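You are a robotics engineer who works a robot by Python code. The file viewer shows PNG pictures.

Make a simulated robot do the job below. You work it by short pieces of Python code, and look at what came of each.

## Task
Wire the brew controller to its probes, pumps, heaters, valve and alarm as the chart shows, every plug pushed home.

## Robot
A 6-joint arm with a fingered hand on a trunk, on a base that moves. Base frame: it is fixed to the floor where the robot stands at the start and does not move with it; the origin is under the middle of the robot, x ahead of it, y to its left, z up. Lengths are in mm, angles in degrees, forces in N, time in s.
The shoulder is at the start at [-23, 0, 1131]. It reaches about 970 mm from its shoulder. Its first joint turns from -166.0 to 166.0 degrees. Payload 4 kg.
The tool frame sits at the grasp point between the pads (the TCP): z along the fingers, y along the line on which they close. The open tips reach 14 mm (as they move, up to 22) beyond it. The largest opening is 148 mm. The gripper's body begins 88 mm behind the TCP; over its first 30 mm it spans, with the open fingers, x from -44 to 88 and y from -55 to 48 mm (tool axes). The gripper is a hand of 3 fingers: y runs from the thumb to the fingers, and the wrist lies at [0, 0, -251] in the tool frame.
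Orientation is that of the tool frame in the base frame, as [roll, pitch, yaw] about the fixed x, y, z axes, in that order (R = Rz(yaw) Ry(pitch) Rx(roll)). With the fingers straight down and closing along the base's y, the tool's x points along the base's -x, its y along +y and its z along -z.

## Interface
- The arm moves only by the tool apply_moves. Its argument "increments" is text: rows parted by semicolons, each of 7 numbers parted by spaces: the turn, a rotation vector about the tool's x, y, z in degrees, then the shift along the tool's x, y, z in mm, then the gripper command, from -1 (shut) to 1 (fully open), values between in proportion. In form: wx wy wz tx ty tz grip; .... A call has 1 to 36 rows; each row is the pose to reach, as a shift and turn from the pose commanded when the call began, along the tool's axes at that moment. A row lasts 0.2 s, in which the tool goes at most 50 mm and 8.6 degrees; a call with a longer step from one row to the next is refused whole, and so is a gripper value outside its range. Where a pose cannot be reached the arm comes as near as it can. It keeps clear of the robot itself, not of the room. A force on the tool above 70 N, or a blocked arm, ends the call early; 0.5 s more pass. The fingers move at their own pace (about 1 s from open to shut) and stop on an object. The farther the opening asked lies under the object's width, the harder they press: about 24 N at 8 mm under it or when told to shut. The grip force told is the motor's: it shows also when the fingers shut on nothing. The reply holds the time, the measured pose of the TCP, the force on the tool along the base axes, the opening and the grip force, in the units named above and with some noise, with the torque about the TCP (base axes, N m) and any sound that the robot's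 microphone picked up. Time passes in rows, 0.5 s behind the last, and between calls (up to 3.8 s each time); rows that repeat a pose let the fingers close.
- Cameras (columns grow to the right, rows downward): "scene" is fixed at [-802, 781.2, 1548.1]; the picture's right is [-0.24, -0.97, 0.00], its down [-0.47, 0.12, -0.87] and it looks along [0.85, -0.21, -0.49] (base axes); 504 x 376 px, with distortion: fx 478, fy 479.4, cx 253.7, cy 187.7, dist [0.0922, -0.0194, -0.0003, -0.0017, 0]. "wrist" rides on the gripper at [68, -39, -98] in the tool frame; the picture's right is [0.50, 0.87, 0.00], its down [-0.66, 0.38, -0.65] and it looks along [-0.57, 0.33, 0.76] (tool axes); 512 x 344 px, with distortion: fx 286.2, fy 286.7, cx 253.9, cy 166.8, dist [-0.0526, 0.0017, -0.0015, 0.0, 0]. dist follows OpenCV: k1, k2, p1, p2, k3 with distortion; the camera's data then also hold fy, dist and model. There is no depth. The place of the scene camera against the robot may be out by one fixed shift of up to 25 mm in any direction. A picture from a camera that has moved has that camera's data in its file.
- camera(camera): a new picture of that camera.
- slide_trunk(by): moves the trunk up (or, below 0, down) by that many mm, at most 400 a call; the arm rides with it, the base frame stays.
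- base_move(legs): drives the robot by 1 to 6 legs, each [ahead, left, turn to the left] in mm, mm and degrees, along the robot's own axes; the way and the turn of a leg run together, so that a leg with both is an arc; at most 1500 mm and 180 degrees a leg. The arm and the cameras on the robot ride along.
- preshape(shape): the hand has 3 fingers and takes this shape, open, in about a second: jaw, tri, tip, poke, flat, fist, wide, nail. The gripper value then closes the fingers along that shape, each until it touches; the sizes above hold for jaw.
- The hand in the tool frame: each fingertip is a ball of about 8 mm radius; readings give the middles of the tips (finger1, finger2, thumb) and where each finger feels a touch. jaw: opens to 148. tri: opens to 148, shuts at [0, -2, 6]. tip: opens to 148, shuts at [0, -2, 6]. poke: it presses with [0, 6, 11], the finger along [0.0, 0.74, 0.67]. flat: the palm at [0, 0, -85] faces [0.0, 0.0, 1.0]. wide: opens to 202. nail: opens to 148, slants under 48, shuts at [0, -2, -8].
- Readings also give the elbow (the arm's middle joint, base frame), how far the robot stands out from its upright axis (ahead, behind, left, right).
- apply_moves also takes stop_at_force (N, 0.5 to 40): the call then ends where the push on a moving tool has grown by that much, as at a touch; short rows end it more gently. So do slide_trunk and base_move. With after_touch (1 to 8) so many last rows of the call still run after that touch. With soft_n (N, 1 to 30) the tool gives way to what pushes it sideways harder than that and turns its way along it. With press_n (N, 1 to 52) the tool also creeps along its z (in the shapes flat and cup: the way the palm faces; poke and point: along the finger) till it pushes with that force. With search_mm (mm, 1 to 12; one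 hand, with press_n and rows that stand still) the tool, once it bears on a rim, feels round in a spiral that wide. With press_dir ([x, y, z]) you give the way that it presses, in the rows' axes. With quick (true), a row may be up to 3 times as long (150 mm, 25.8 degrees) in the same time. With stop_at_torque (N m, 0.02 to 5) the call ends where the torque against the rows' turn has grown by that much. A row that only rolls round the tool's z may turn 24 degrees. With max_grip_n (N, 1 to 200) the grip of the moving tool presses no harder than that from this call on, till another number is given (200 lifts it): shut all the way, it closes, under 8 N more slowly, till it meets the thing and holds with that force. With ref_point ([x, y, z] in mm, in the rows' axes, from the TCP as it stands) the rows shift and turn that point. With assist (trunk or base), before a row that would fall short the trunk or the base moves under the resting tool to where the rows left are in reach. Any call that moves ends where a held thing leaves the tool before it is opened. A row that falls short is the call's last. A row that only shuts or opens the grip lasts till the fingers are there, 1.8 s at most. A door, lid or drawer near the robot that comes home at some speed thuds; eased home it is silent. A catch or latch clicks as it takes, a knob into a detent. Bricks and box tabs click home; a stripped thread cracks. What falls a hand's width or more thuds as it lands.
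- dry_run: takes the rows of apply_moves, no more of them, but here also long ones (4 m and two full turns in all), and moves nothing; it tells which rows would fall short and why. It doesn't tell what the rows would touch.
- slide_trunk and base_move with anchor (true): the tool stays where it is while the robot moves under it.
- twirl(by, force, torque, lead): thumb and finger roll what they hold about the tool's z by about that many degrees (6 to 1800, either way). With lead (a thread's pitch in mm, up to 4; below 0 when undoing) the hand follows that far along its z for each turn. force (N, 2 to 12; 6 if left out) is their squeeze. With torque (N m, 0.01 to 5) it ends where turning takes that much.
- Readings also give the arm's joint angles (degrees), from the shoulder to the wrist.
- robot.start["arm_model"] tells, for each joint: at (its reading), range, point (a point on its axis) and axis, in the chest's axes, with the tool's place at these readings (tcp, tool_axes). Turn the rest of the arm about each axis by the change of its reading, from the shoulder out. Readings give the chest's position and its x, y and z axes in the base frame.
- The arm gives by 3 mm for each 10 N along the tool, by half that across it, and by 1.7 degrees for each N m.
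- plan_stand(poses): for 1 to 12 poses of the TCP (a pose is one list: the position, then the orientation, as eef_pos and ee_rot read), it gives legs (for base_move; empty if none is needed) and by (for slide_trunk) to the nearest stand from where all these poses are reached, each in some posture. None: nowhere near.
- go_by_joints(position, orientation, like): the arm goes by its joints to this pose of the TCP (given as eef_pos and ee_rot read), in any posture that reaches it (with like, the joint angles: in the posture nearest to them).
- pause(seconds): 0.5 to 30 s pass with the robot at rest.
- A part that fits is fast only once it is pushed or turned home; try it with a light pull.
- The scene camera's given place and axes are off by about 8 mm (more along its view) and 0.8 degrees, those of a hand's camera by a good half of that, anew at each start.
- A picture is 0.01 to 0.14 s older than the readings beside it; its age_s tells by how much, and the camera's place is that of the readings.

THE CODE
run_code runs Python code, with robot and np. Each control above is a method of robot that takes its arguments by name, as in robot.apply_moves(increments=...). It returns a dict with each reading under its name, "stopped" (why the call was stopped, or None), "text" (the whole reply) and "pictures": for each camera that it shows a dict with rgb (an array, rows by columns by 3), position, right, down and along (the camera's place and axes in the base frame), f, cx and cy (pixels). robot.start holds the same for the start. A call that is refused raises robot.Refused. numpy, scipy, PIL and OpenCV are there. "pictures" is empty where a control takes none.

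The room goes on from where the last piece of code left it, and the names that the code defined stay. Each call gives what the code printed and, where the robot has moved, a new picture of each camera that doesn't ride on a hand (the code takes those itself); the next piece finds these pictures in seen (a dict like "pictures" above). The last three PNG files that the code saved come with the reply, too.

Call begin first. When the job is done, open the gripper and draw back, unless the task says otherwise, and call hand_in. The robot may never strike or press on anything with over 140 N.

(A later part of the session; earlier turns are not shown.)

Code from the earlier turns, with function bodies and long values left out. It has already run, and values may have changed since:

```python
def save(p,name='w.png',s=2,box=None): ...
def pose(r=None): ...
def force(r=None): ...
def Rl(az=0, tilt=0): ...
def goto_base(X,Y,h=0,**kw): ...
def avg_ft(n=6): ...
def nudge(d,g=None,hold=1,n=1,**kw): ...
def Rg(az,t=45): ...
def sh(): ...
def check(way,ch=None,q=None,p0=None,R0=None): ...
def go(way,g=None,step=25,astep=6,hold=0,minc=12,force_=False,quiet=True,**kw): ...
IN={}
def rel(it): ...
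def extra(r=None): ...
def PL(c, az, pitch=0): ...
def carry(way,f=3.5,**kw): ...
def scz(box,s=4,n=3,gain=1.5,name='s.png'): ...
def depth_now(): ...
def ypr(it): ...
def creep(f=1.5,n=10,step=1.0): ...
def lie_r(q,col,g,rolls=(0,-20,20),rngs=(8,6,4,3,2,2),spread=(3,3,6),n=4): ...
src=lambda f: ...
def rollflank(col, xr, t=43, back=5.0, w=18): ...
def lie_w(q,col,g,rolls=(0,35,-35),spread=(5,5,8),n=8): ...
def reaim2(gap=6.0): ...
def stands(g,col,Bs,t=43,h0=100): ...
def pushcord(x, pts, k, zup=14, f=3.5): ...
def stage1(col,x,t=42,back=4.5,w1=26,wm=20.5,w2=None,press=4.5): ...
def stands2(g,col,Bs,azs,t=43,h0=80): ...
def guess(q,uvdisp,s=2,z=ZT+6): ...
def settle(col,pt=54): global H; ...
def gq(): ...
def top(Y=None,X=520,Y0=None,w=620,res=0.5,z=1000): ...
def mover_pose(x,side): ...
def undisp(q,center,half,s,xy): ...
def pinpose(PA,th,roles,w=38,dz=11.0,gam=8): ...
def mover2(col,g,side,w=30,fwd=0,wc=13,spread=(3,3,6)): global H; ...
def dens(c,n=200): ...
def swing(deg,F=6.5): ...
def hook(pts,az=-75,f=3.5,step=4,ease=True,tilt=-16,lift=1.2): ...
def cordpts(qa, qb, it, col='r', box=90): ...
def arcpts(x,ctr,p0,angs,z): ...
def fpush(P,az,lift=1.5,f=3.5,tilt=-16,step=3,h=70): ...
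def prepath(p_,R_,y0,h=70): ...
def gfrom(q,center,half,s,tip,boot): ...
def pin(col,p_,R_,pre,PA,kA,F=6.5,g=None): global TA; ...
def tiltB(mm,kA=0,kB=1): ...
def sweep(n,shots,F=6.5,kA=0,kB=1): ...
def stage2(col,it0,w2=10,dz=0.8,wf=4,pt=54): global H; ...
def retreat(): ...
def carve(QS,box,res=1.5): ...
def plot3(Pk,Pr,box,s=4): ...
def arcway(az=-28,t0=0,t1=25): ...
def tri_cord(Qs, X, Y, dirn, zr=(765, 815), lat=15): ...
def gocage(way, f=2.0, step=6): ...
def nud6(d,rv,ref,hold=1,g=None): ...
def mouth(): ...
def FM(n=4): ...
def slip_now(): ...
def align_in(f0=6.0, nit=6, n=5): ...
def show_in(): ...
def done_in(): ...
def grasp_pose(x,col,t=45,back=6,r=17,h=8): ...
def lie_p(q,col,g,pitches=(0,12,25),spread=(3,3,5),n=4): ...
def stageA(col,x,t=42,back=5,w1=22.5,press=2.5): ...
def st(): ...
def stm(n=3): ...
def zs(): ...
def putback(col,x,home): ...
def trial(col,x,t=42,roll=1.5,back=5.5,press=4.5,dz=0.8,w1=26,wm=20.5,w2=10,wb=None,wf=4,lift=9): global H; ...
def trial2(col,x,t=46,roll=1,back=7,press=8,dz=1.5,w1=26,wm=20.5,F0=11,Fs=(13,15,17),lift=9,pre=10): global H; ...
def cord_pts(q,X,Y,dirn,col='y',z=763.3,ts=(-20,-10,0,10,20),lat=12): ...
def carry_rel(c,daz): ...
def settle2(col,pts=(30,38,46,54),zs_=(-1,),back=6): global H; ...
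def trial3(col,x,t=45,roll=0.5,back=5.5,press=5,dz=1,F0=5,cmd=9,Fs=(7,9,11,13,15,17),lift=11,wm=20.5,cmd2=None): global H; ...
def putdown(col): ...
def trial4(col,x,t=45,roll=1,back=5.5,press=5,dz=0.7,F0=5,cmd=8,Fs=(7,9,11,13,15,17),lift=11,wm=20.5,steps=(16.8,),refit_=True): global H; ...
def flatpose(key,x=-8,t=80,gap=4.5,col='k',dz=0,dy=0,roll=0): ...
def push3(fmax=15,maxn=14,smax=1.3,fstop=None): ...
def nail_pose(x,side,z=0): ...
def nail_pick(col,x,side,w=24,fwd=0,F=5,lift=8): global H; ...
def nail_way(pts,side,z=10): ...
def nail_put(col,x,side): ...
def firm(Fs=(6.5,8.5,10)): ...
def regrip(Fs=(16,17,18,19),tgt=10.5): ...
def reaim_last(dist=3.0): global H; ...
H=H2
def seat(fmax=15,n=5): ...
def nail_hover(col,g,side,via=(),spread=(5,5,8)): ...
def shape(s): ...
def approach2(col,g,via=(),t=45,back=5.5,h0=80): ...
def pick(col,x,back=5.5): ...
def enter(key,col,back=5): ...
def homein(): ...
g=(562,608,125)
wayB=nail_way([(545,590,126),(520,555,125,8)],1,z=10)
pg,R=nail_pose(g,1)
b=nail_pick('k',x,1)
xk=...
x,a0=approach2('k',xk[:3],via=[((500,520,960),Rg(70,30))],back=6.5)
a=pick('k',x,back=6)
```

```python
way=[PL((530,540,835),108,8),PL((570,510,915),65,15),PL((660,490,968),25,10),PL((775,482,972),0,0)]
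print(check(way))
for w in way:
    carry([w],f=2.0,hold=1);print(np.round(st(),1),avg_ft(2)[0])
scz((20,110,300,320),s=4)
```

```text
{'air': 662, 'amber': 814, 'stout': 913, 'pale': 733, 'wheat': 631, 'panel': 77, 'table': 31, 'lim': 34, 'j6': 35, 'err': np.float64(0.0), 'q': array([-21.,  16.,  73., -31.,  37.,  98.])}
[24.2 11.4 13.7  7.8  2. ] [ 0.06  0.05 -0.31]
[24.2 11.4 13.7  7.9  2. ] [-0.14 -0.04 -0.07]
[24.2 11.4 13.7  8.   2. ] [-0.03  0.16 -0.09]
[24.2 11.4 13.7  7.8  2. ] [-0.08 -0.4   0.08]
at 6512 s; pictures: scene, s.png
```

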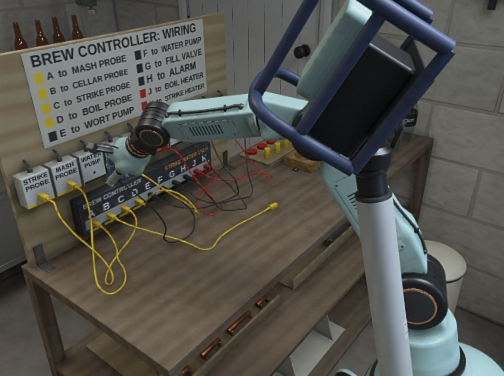

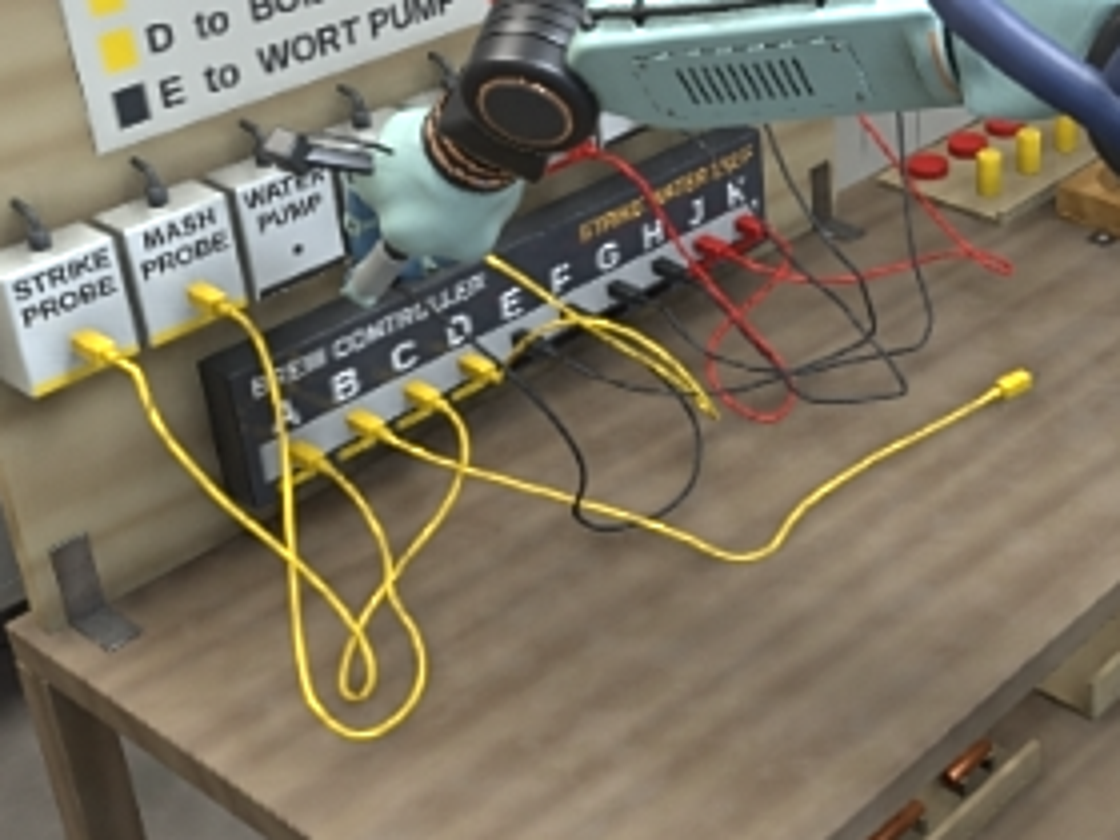

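```python
enter('WATER PUMP','k',back=3.5)
```

```text
try 42.08835875185108 3 pitch 42.6 [-0.8  0.9 -0.4 -0.7  0.5  1.6] 0.89 0.13 37
  try 48.08835875185108 3 pitch 44.5 [-0.1  0.8  0.4 -0.  -3.6  0.4] 0.89 0.13 37
pitch 42.6
  tips [array([-4.8, -0.5, 14.3]), array([ -9. , -12.9,   3.4]), array([-8.5, 11.3,  3.9])] touch [None, array([-9.3, -6.5,  4. ]), array([-8.7,  5.9,  4.3])] F [-0.08 -0.08 -0.04] w 13.7 7.6
F0 [-0.09  0.02 -0.17]
refit [ 0.1 -0.1 -0.3 -0.7  0.2 -0.1] 1.0 pitch 42.8
hole [482.83 966.19] map [482.36 964.46]
hole [481.09 966.07] tip->hole [ 9.5  -0.97 -0.66]
hole [481.17 964.29] tip->hole [ 7.61 -0.7  -1.31]
hole [481.8  965.39] tip->hole [ 5.66 -0.17  0.65]
hole [482.11 966.74] tip->hole [ 6.09  0.75 -0.12]
refit [ 0.1 -0.1 -0.1 -0.1  0.1  0.2] 1.0
hole [482.12 966.74] tip->hole [ 6.04  0.74 -0.03]
steps 5 F [-1.64  0.14  1.28] model tip [852.78 482.53 965.24]
[23.3 10.9 13.6 17.5  3. ]
at 6528 s; pictures: scene, d.png, c.png
```

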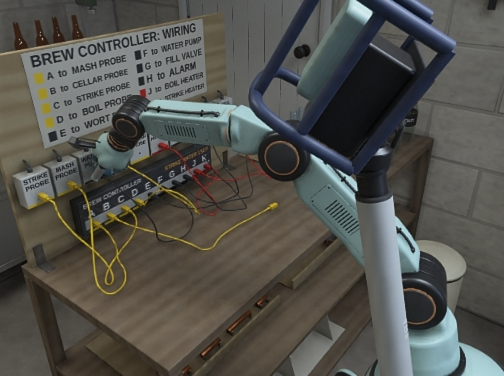

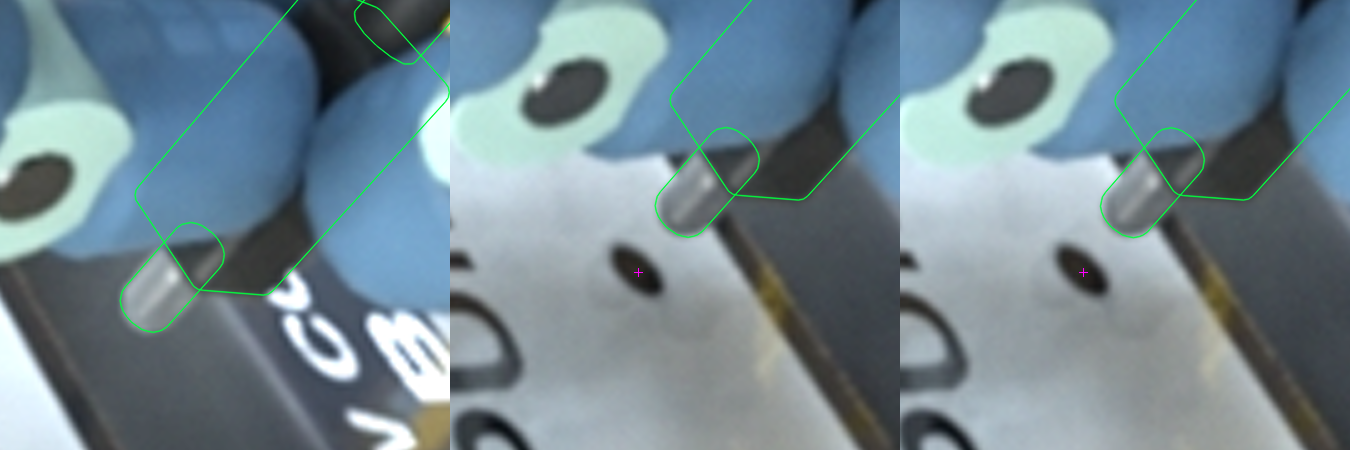

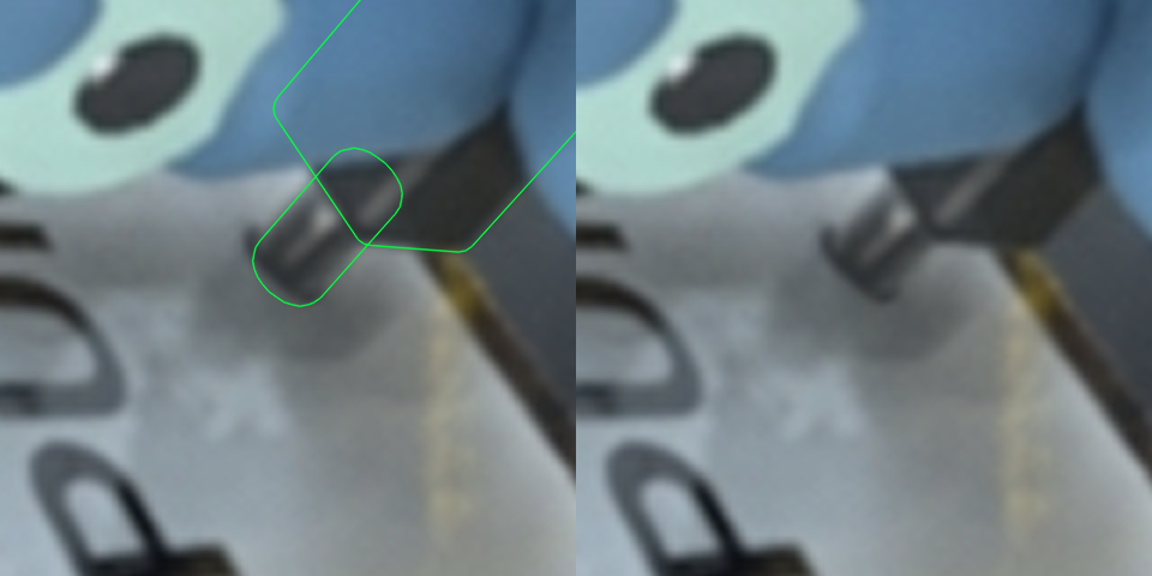

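```python
nudge([0,0,0.4],hold=1)
align_in(f0=5,nit=7,n=3)
gap,inl,s=slip_now();print(gap,inl,np.round(st(),1));IN['Hs']=H
if gap<8 and inl>0.7:
    res_=push3(fmax=15,maxn=18,fstop=15.5,smax=2.2);print(res_)
rel(IN['it2']);save(show_in(),'c.png',1.1)
```

```text
al x 2.4 F[-0.6 -0.   0.2] M[ 28. -22.  -0.] [0. 0. 0.]
 al x 2.7 F[-2.6 -0.1  1.6] M[ 36. -19.   4.] [0. 0. 0.]
 al x 3.9 F[-3.1  0.2  1.7] M[ 26. -16.  15.] [0. 0. 0.]
 al x 4.3 F[-3.4  0.1  1.1] M[  5. -13.  -8.] [ 0.  -0.9  0.8]
 al x 4.5 F[-3.6  0.   1.2] M[ 11. -10.  -4.] [ 0.  -1.6  0.8]
 al x 4.9 F[-3.   0.3  0.4] M[ 27. -12.   5.] [ 0.  -1.6  0.8]
 al x 3.8 F[-4.3 -0.4  0.6] M[ 16.   3. -15.] [ 0.  -1.6  0.8]
7.202060342055347 0.9 [23.5 10.5 14.  17.   3. ]
 F[-6.   0.2  1.1] M[-17.   7.] gap 5.5 (0.95) slip -0.9 sep 23.5 D 10.0 grip 13.9/17.1 
 F[-7.4  0.1  1. ] M[-23. -17.] gap 4.5 (0.95) slip -0.9 sep 23.4 D 10.3 grip 13.7/16.6 
 F[-8.4 -0.3  1.1] M[-5.  3.] gap 5.1 (0.86) slip -0.2 sep 23.4 D 10.4 grip 14.0/16.6 
 F[-10.1  -0.2   1. ] M[-48.  18.] gap 5.5 (0.86) slip 0.0 sep 23.1 D 10.3 grip 14.6/16.8 
 F[-12.8  -0.8   1.2] M[-20.  35.] gap 5.5 (0.83) slip 0.3 sep 23.1 D 10.3 grip 14.6/17.4 
 F[-11.4  -0.2   0.2] M[-51.   9.] gap 6.1 (0.82) slip 0.8 sep 23.1 D 10.3 grip 14.5/16.2 
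 F[-12.1   0.3   1.5] M[-33.  21.] gap 5.1 (0.77) slip 0.8 sep 23.1 D 10.3 grip 14.4/17.5 
 F[-14.8   0.6   1.1] M[-47.   4.] gap 4.5 (0.95) slip 0.4 sep 23.1 D 9.3 grip 14.8/17.1 
 F[-14.6   0.6   1.4] M[-36.  -3.] gap 5.3 (0.90) slip 1.0 sep 23.1 D 8.9 grip 14.4/17.5 
 F[-16.6  -0.3   1.2] M[-60.  13.] gap 5.2 (0.90) slip 1.0 sep 23.1 D 8.9 grip 14.4/17.2 
fstop
  tips [array([-2. , -2.5, 12.8]), array([ -6.2, -11.5,   1.5]), array([-0.3, 10.1,  7. ])] touch [array([1.9, 2.1, 5.4]), array([-5.1, -7.2,  2.8]), array([-1.4,  5. ,  5.9])] F [-16.42  -0.41   1.51] w 14.4 17.2
at 6571 s; pictures: scene, c.png
```

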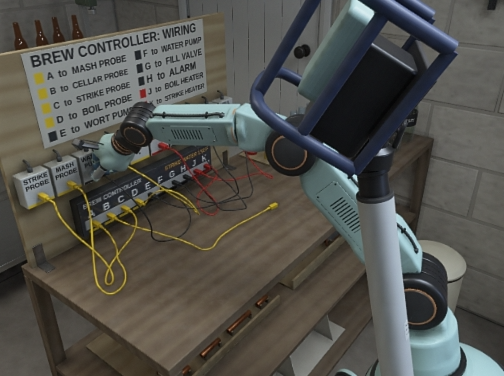

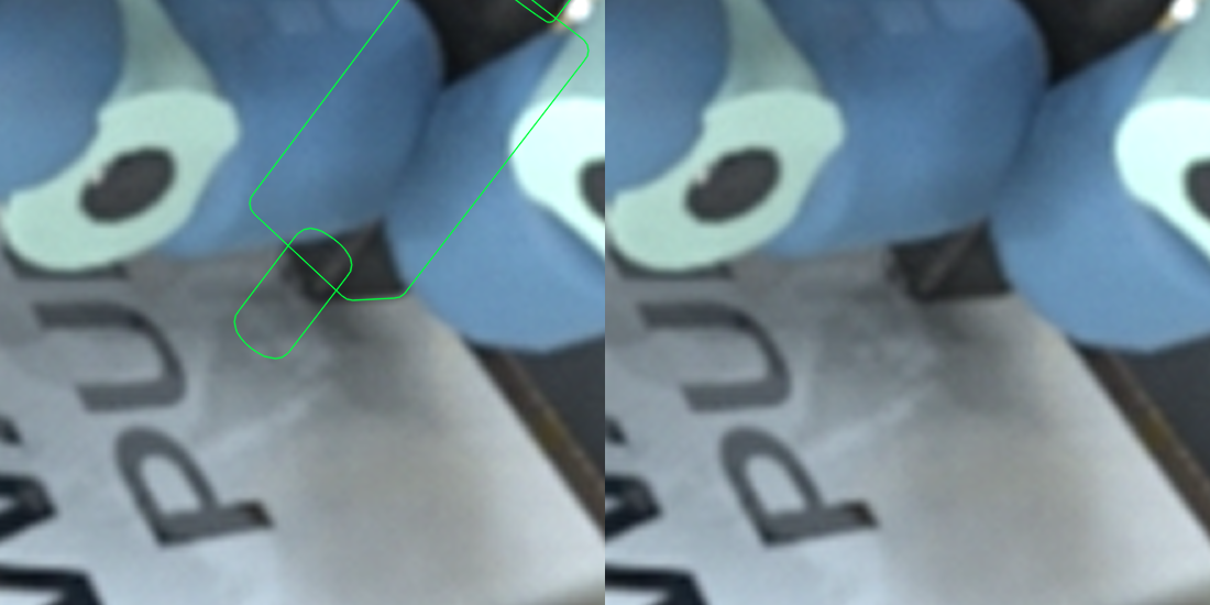

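```python
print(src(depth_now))
a=settle2('k',pts=(46,50,54),zs_=(3,),back=7)
F_,M_=FM(5);print(F_,M_,np.round(stm(3),1))
print(slip_now());print(ypr(IN['it2']));save(np.hstack([a[:550],show_in()]),'c.png',0.9)
```

```text
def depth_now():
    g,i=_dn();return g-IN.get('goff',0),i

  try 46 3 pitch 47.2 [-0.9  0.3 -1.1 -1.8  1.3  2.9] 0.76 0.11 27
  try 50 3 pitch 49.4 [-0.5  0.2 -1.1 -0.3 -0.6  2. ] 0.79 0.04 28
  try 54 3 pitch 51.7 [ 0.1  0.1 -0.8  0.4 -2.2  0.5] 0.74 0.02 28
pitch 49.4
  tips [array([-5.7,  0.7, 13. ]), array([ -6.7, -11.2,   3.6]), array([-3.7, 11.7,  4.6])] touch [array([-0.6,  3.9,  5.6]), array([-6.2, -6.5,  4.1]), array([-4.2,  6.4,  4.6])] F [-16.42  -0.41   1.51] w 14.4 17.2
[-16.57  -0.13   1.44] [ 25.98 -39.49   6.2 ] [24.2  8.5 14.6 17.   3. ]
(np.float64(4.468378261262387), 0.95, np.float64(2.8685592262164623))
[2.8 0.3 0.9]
at 6575 s; pictures: scene, c.png
```

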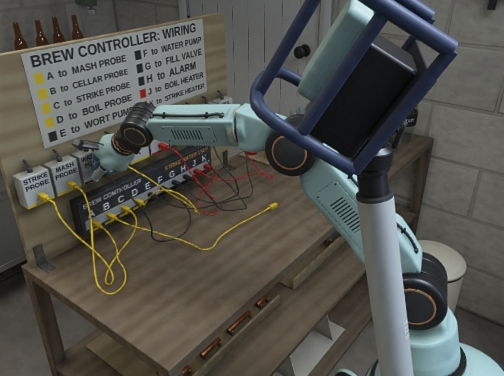

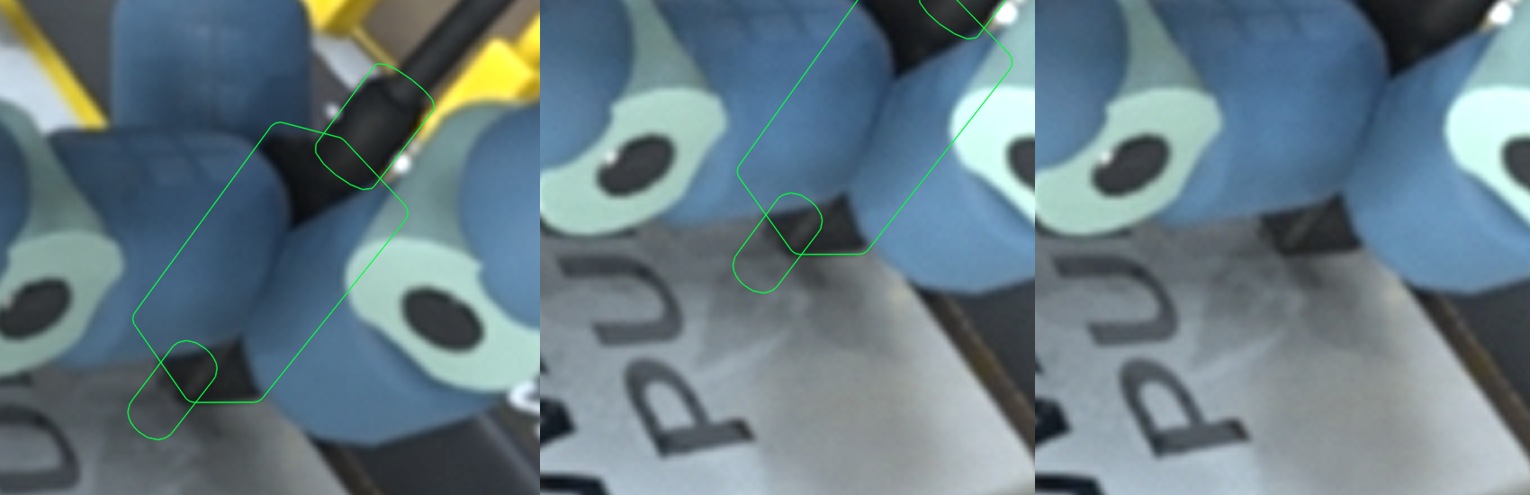

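```python
IN['Hs']=H
for i in range(12):
    F_,M_=FM(3)
    gap,inl,s=slip_now();v=st();gap+=0.08*F_[0]
    print(' F%s M%s gap %.1f (%.2f) slip %.1f sep %.1f D %.1f grip %.1f'%(F_.round(1),M_[1:].round(),gap,inl,s,v[0],v[1],v[3]),extra() or '')
    if gap<1.0 or s>3 or v[0]<20 or F_[0]<-20.5: break
    rv=np.r_[0,np.clip(M_[1:]/25,-1.2,1.2)*(np.abs(M_[1:])>15)]
    nud6(np.r_[0.0 if i==0 else 0.5,np.clip(F_[1:]*0.3,-.5,.5)*(np.abs(F_[1:])>0.5)],rv,mouth())
rel(IN['it2']);save(show_in(),'c.png',1.1)
```

```text
F[-14.9   0.4   0.7] M[-33. -18.] gap 2.7 (1.00) slip -0.4 sep 24.2 D 8.5 grip 16.9 
 F[-10.7  -0.7   0.8] M[-31.  22.] gap 0.9 (0.90) slip -0.4 sep 23.1 D 9.8 grip 16.7 
  tips [array([-5.3, -0.3, 13.4]), array([ -7.3, -12.1,   3.3]), array([-6.1, 11. ,  4.1])] touch [array([-1.1,  0.3,  5.5]), array([-6.4, -6.5,  3.9]), array([-5.4,  5.8,  4.9])] F [-10.84  -0.42   0.75] w 14.8 16.7
at 6579 s; pictures: scene, c.png
```

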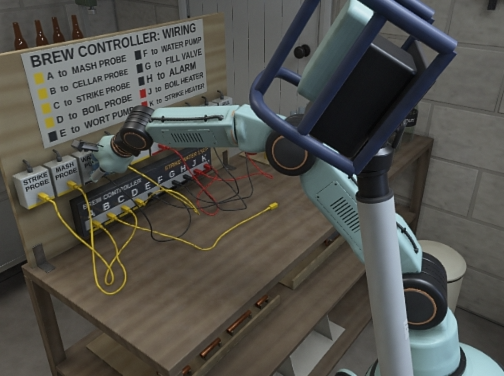

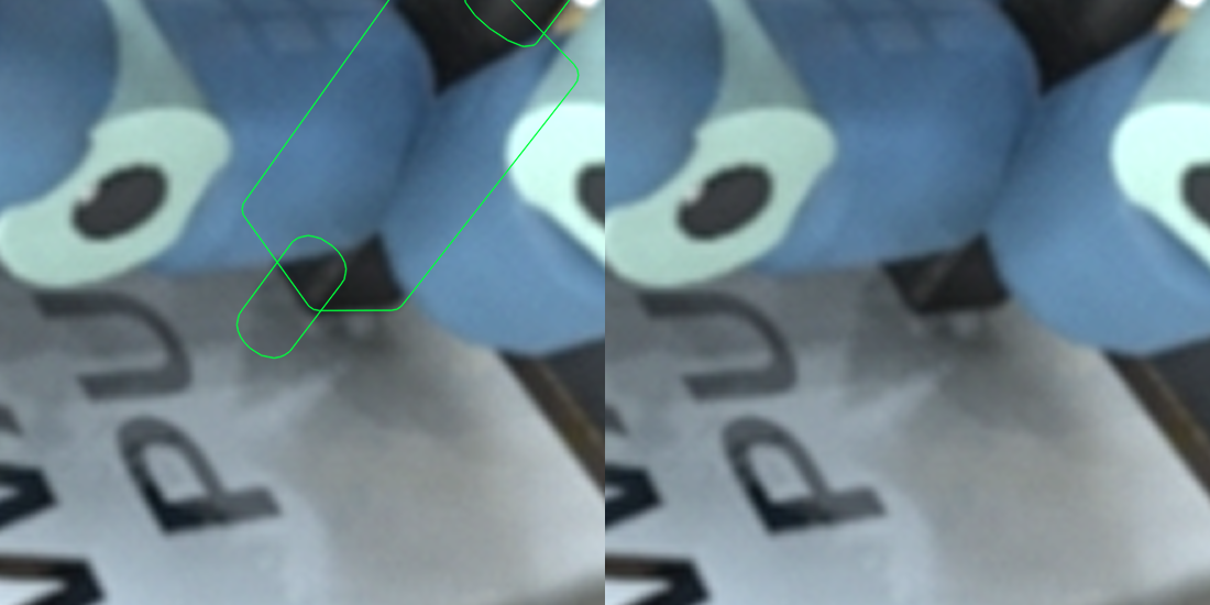

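```python
seat(fmax=16.5,n=7);save(show_in(),'c.png',1.1)
```

```text
F[-10.9  -0.1   0.4] gap 1.4 (0.90) slip -0.5 sep 23.0 D 9.4 x 830.2 
 F[-13.1  -0.8   0. ] gap 1.6 (0.90) slip -0.2 sep 23.0 D 9.4 x 830.3 
 F[-14.9  -0.1  -0.2] gap 2.4 (0.90) slip -0.0 sep 22.6 D 9.5 x 830.0 
 F[-14.7  -0.2  -0.2] gap 2.2 (0.91) slip -0.1 sep 22.8 D 9.4 x 830.1 
 F[-16.6  -1.   -0.9] gap 2.1 (0.90) slip 0.1 sep 21.9 D 9.9 x 830.5 
  tips [array([-4.9, -1. , 12.9]), array([ -6.4, -11.2,   1.8]), array([-5. , 10.5,  4.4])] touch [array([-2.2,  0. ,  4.4]), array([-6.6, -6.5,  2.8]), array([-5.4,  5.8,  4.1])] F [-16.28  -1.11  -0.62] w 14.6 17.5
at 6588 s; pictures: scene, c.png
```

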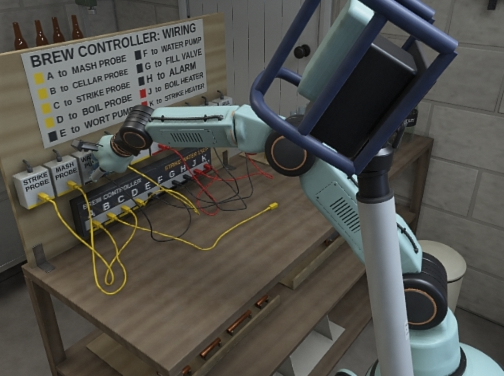

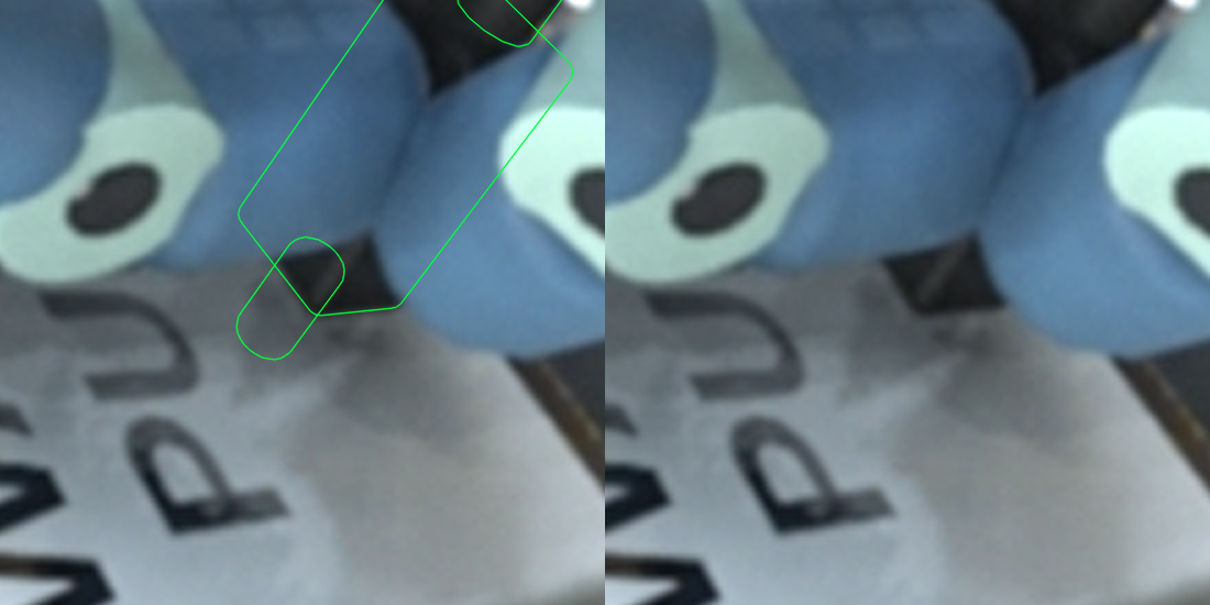

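```python
F_,M_=FM(4);print(F_,M_)
done_in();nudge([0,0,0],hold=0,max_grip_n=200)
```

```text
[-16.52  -0.83  -0.35] [ 24.49 -86.86  39.27]
opened [-0.84 -0.29 -0.03] [[33.3, 18.1, -1.4], None, None]
gap -0.6 [481.51 964.42   1.97   0.84  -2.65] hole [482.2  965.73] 8.9 0.89 0.1 0.56
at 6598 s; pictures: scene, w.png
```

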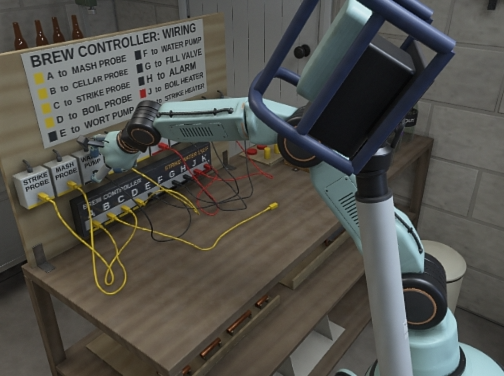

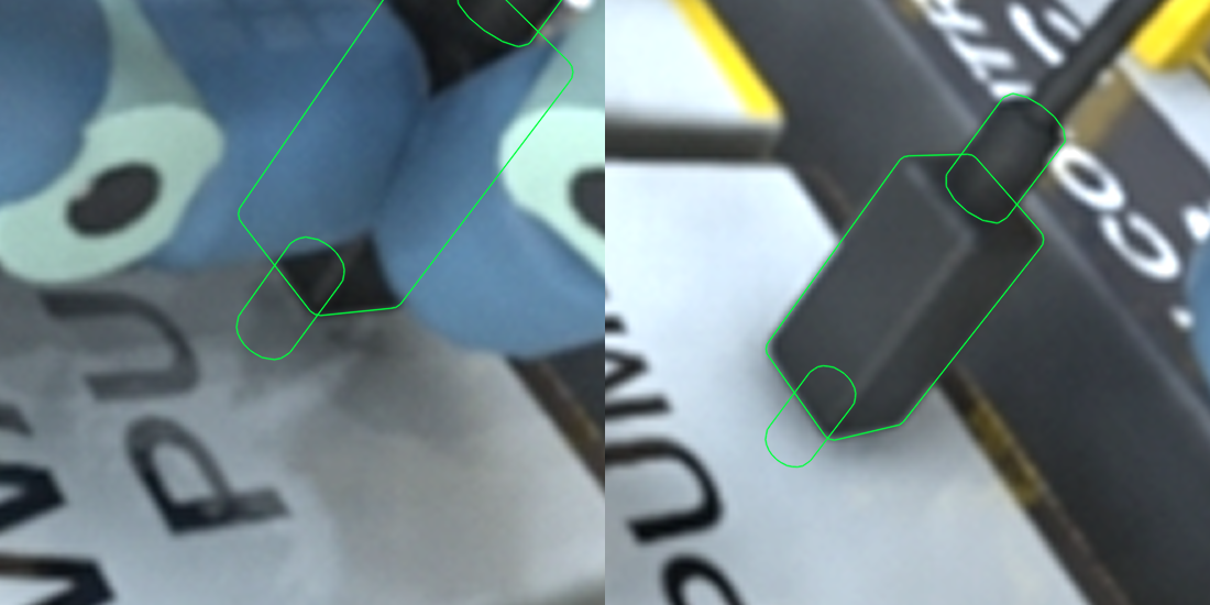

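```python
p,R=pose();r=go([(p+[-30,0,30],R),(p+[-130,-10,70],R)],step=12,stop_at_force=2);print(r['stopped'],force())
go([((520,330,1030),Rg(0,12)),((490,120,1000),Rl(-20,0))],g=1,step=35)
shape('nail')
g=(576,69,-100)
wayB=nail_way([(545,75,-98),(505,90,-90,8)],-1,z=10)
x,a=nail_hover('y',g,-1,via=[((530,80,930),Rl(-50,0))],spread=(8,8,8))
b=nail_pick('y',x,-1)
save(np.hstack([a,b]),'d.png',1)
if st()[4]>=2:
    r=go(wayB,step=8,astep=4,hold=2,stop_at_force=2.5);print(r['stopped'],force(),np.round(st(),1))
    xb,a=nail_put('y',(505,90,-90),-1);save(a,'c.png',1)
```

```text
None [ 0.34  0.12 -0.4 ]
lie [577.   70.4 -99.9  -0.4] 1.0 0.05 69
  tips [array([-16.9,  15.9,   0.2]), array([16.9, 16.3, -0.3]), array([ -0. , -13.7,   0.8])] touch [None, array([17.3, 16.1, -7.1]), None] F [ 1.74 -0.2   1.6 ] w 23.9 0.0
  tips [array([-16.7,  15.6,  -0. ]), array([17.1, 16.3, -0.5]), array([  0.4, -13.7,   0.6])] touch [None, array([15.1, 14.7, -6.7]), array([  0.1, -13.9,  -6.8])] F [-0.13  0.08  2.55] w 24.1 0.2
  tips [array([-13.2,  13.2,   1.4]), array([13.4, 12.2,  1.8]), array([  0.7, -12.7,   1.7])] touch [array([-11.6,   8.5,  -1.8]), array([11.3,  5. , -1.1]), array([ 0.2, -8.4, -2.6])] F [-0.29 -0.13  2.68] w 19.4 5.2
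None [27.8 24.  18.1  3.5  3. ]
None [0.14 0.36 0.23] [28.8 24.4 18.5  3.7  3. ]
lie [ 505.7   93.1 -112.3   -0. ] 1.0 0.08 72
at 6632 s; pictures: scene, d.png, c.png
```

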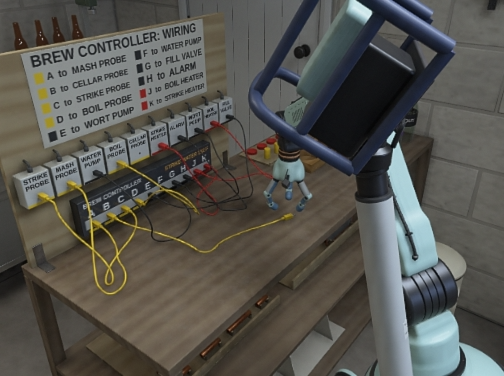

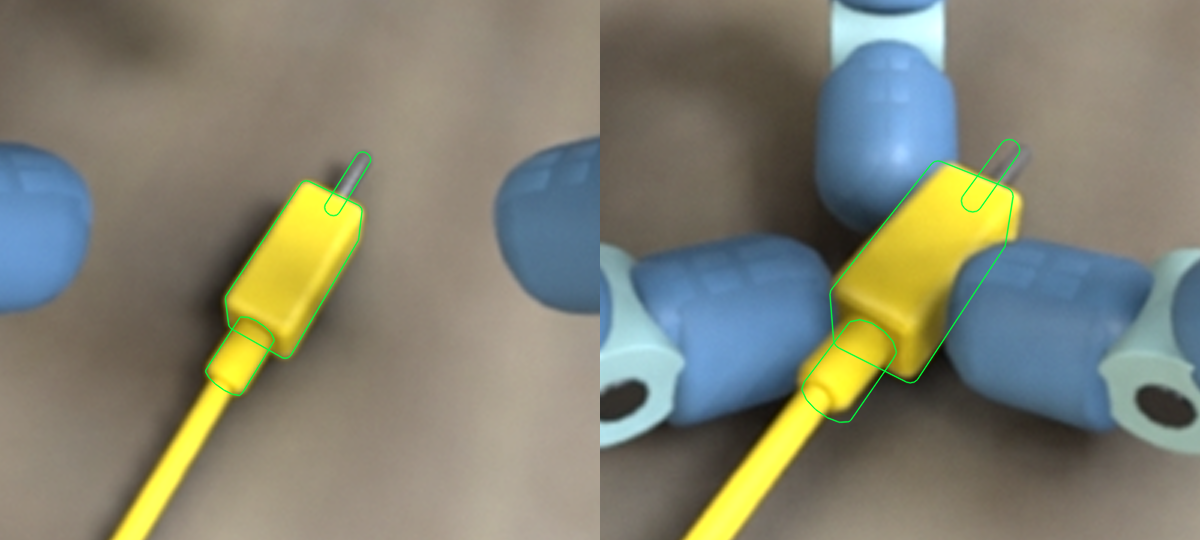

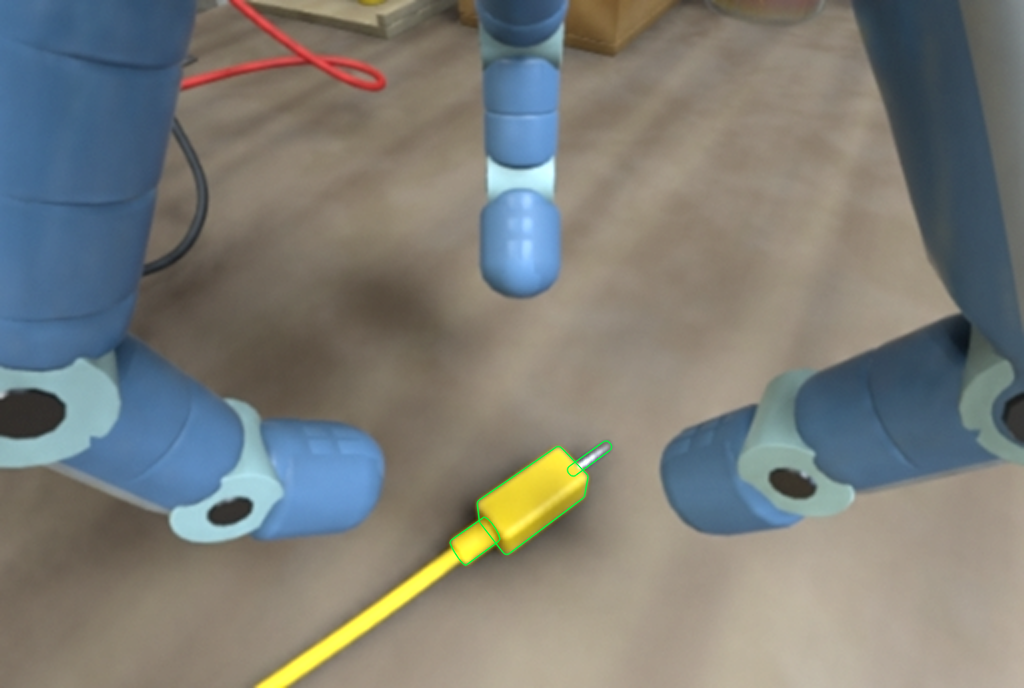

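```python
go([((490,110,900),Rl(-30,0)),((470,200,990),Rg(0,15))],g=1,step=30,astep=8);shape('tip')
stands(xb[:3],'y',[(60,600),(60,620)],t=45,h0=80)
goto_base(60,610)
x,a0=approach2('y',xb[:3],via=[((470,400,980),Rg(-50,30))],back=7);save(a0,'d.png',1)
a=pick('y',x,back=7)
if a is not None: save(a,'c.png',1.1)
```

```text
(60, 600) {'panel': 212, 'table': 10, 'lim': 8, 'j6': 50, 'err': np.float64(0.0), 'q': array([ 34.,  37.,  72., -44.,  58., 164.])}
(60, 620) {'panel': 212, 'table': 10, 'lim': 10, 'j6': 49, 'err': np.float64(0.0), 'q': array([ 35.,  39.,  68., -43.,  58., 161.])}
base [ 65.22 608.27  -0.05]
lie [ 506.2   90.6 -112.5   10.1] 0.85 0.06 53
None
lie [ 505.4   90.4 -112.3    8. ] 0.9 0.14 53
t45 roll1 back7 press5 F0 5 -> weak
     s1[z 1.5 1.8 sep 28.7 D 25.8 w 20.6 F 0.0 n1 Fz 5]
     w16.8[z 0.9 2.4 sep 26.5 D 20.4 w 18.4 F 2.8 n2 Fz 2]
     c1[z 2.2 2.4 sep 23.2 D 14.3 w 16.3 F 5.3 n2 Fz 3]
     up[z 11.1 10.8 sep 27.2 D 18.9 w 15.3 F 2.8 n2 Fz -0]
  G3 [24.8 16.2 15.   4.3  2. ]
  F 6.5 [25.1 18.  14.2  3.   2. ]
  F 8.5 [25.1 17.8 14.6  3.7  2. ]
  F 10 [25.1 15.1 14.1  4.7  2. ]
 lim 11.5 [25.1 14.5 13.   4.8  2. ]
 lim 13 [24.2 12.9 13.4  6.   2. ]
 lim 14.5 [24.2 13.4 13.7  5.8  2. ]
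 lim 16 [24.2 12.2 13.8  7.4  2. ]
 lim 17 [24.2 11.2 13.3  7.5  2. ]
[24.2 11.2 13.3  7.6  2. ]
[24.3 11.5 13.2  7.5  2. ]
  try 46 3 pitch 44.2 [-1.1  0.6  0.6 -1.2 -1.8  0.1] 0.83 0.22 48
  try 52 3 pitch 45.2 [-0.9  0.6  1.5 -0.3 -6.8 -0.5] 0.83 0.24 48
  try 58 3 pitch 46.0 [ -0.8   0.8   2.4   0.7 -12.   -0.9] 0.83 0.21 48
pitch 46.0
  tips [array([-5.1,  0.9, 13. ]), array([ -8.2, -12.5,   2.8]), array([-8.3, 11.8,  1.3])] touch [None, array([-8.7, -6.7,  3.4]), array([-9.5,  5.6,  3.2])] F [ 0.17 -0.39  0.3 ] w 13.2 7.7
at 6688 s; pictures: scene, d.png, c.png
```

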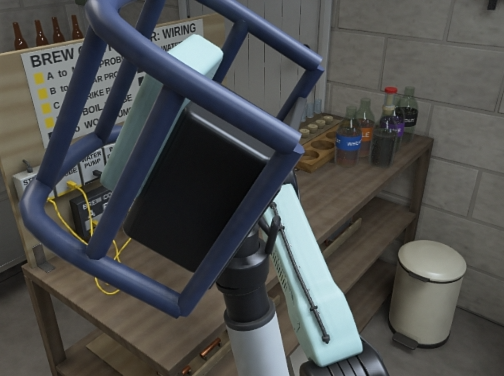

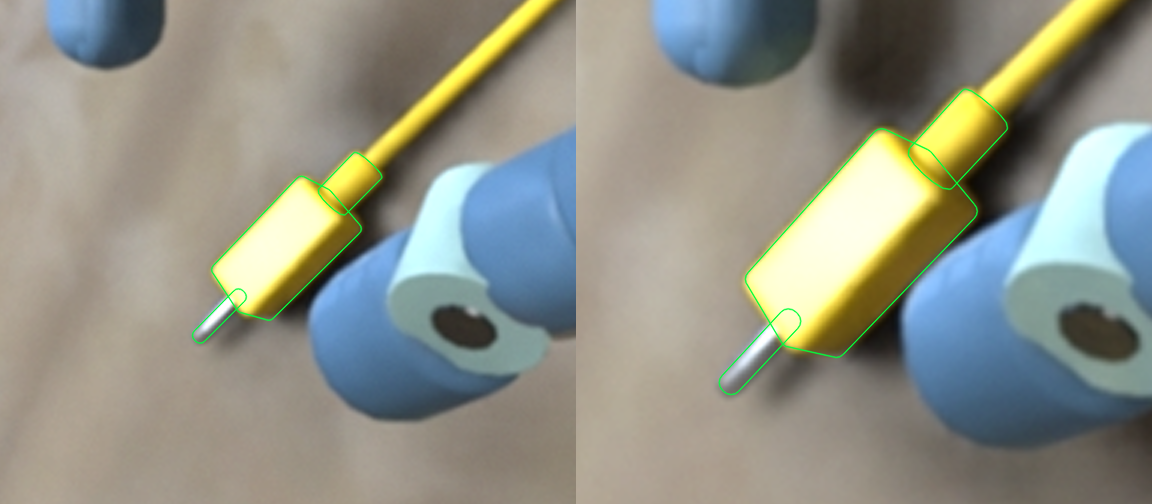

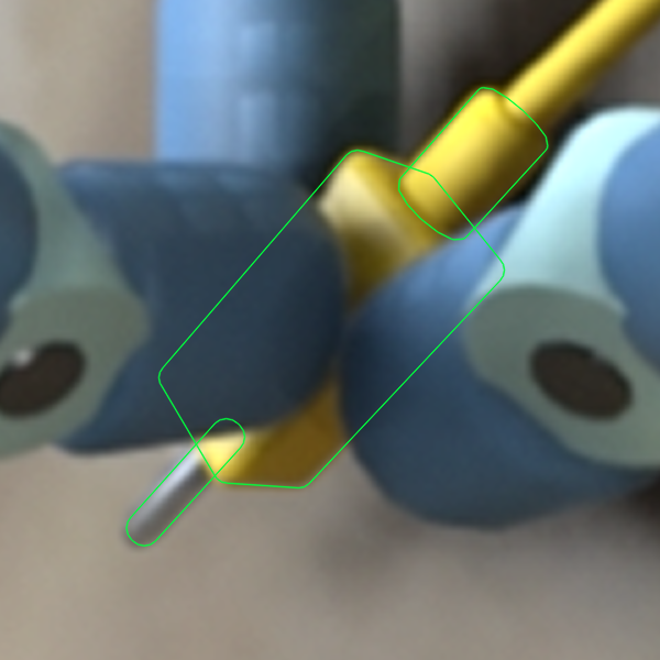

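```python
regrip(Fs=(18,18.5),tgt=10)
a=settle2('y',pts=(46,52),zs_=(3,),back=5.5);save(a,'c.png',1)
way=[PL((507,100,830),-104,8),PL((505,160,910),-70,15),PL((505,300,1010),-35,20),PL((510,520,1040),-10,20),PL((590,560,990),-15,15),PL((670,450,985),-15,10)]
print(check(way))
if st()[4]>=2 and st()[0]>22:
    carry(way,f=2.5);print(np.round(st(),1),force())
    goto_base(70,530,anchor=True);print(np.round(st(),1),force())
    carry([PL((730,370,980),-8,5),PL((775,334,972),0,0)],f=2.5);print(np.round(st(),1),force())
```

```text
lim 18 [24.4 11.5 11.8  8.   2. ]
 lim 18.5 [24.9 11.3 11.8  8.   2. ]
  try 46 3 pitch 43.3 [-0.1  0.3 -0.3 -3.8 -2.6 -1. ] 0.83 0.2 43
  try 52 3 pitch 44.0 [ 0.2  0.4  0.6 -2.9 -7.9 -1.5] 0.83 0.16 43
pitch 44.0
  tips [array([-3.8,  1.2, 14.4]), array([ -7.8, -12.2,   4.2]), array([-7.6, 12.7,  3.5])] touch [None, array([-8.4, -5.5,  3.6]), array([-7.6,  7. ,  3.7])] F [-0.31  0.09  0.12] w 11.8 8.1
{'air': 460, 'amber': 594, 'stout': 705, 'pale': 495, 'wheat': 391, 'panel': 169, 'table': 40, 'lim': 16, 'j6': 44, 'err': np.float64(0.0), 'q': array([19.,  5., 82., 12., 47., 53.])}
[24.   9.5 13.  13.3  3. ] [-0.37 -0.98  0.2 ]
base [ 70.66 532.32   0.25]
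[24.   9.5 12.9 12.7  3. ] [ 0.48 -0.37 -0.9 ]
[21.9  9.9 12.5 13.1  3. ] [ 0.24 -0.18 -0.6 ]
at 6735 s; pictures: scene, c.png
```

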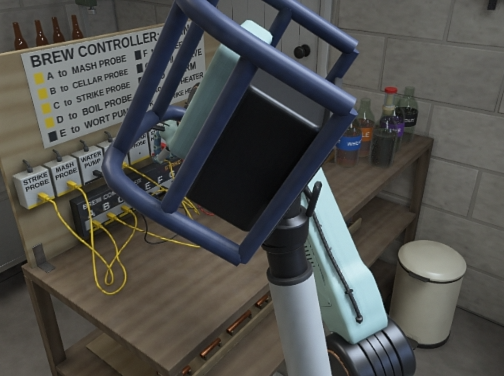

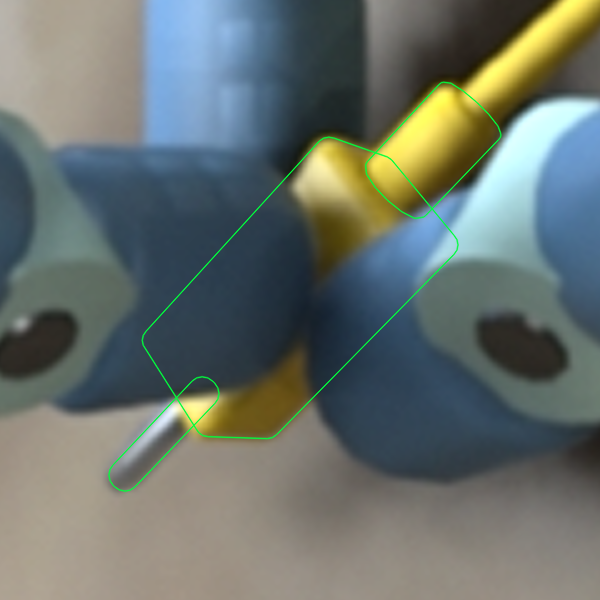

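```python
a=settle2('y',pts=(46,52,58),zs_=(4,),back=6)
enter('CELLAR PROBE','y',back=6)
```

```text
try 46 4 pitch 49.5 [-0.2  0.2 -0.4 -1.4  3.5  0.1] 0.88 0.04 43
  try 52 4 pitch 50.4 [ 0.2  0.3  0.6 -1.4 -1.6 -0.5] 0.88 0.06 43
  try 58 4 pitch 51.0 [ 0.4  0.4  1.5 -1.8 -7.  -0.8] 0.9 0.07 40
pitch 51.0
  tips [array([-5.2, -1.3, 13.5]), array([ -8.1, -12. ,   3.1]), array([-7.1,  9.9,  4.6])] touch [array([-1.5, -1.7,  6.4]), array([-8. , -7.2,  4.6]), array([-7.3,  5.3,  4.5])] F [ 0.24 -0.18 -0.6 ] w 12.5 13.1
  try 46.971744312116954 3 pitch 49.7 [-0.2  0.2 -1.1 -0.4  2.7 -0.1] 0.93 0.09 43
  try 52.971744312116954 3 pitch 50.5 [ 0.2  0.4 -0.1 -0.7 -2.4 -0.6] 0.86 0.07 43
pitch 49.7
  tips [array([-5. , -0.8, 13.8]), array([ -8.2, -11.7,   3.7]), array([-7. , 10.2,  4.7])] touch [array([-1.5, -1.4,  6.6]), array([-8.1, -6.9,  5.1]), array([-7.2,  5.6,  4.7])] F [ 0.24 -0.18 -0.6 ] w 12.5 13.1
F0 [ 0.01 -0.12 -0.19]
refit [ 0.1 -0.1 -0.1 -0.  -0.3 -0.1] 1.0 pitch 49.4
hole [333.14 964.57] map [333.88 964.72]
hole [333.74 965.23] tip->hole [ 7.39 -0.18  0.45]
refit [ 0.2  0.1  0.1 -0.5 -0.1  0.1] 1.0
hole [333.74 965.23] tip->hole [ 7.21 -0.29  0.33]
steps 4 F [-1.93  0.09  0.83] model tip [851.3  333.55 965.24]
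[23.2  9.2 13.2 18.2  3. ]
at 6748 s; pictures: scene, d.png, c.png
```

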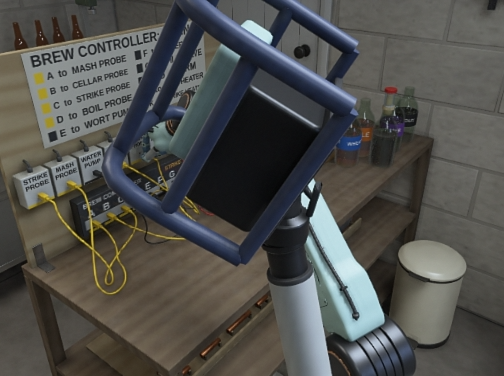

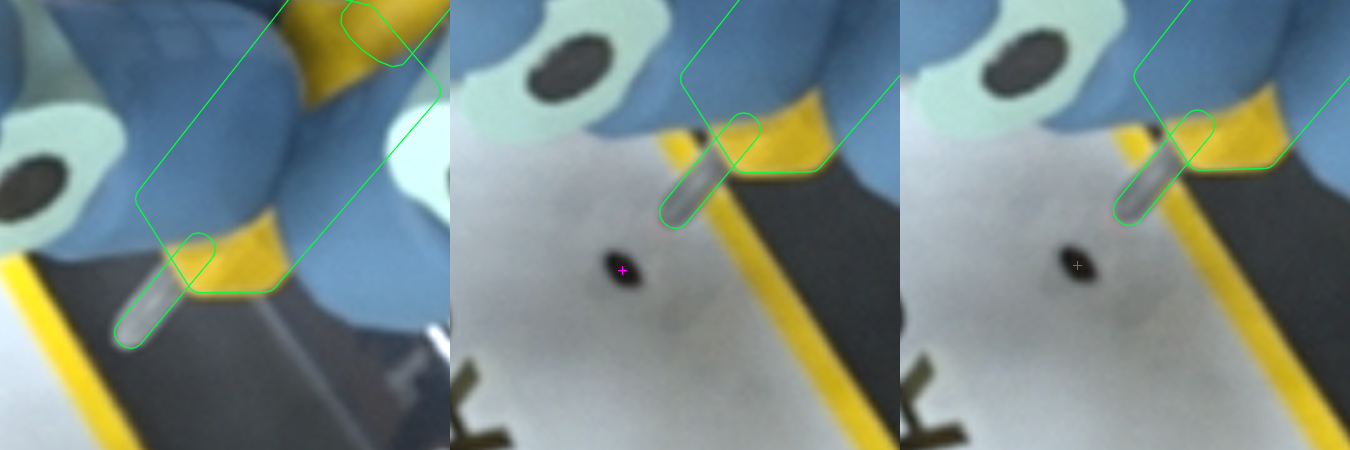

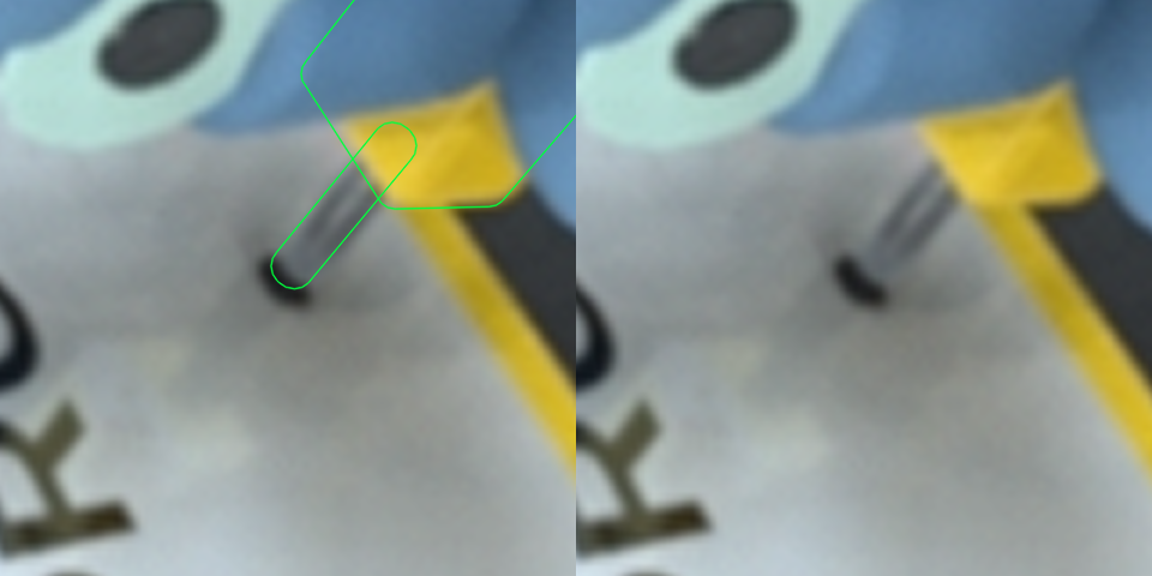

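```python
nudge([-1.3,0,0],hold=1);nudge([0,0.3,1.0],hold=2);IN['hole']=IN['hole']+[0.3,0.8]
a=creep(n=10);save(a,'c.png',1.2);print(np.round(st(),1))
```

```text
steps 1 F [-1.6  -0.35  0.03] model tip [851.35 334.04 965.63]
[23.3  9.4 12.7 12.3  3. ]
at 6751 s; pictures: scene, c.png
```

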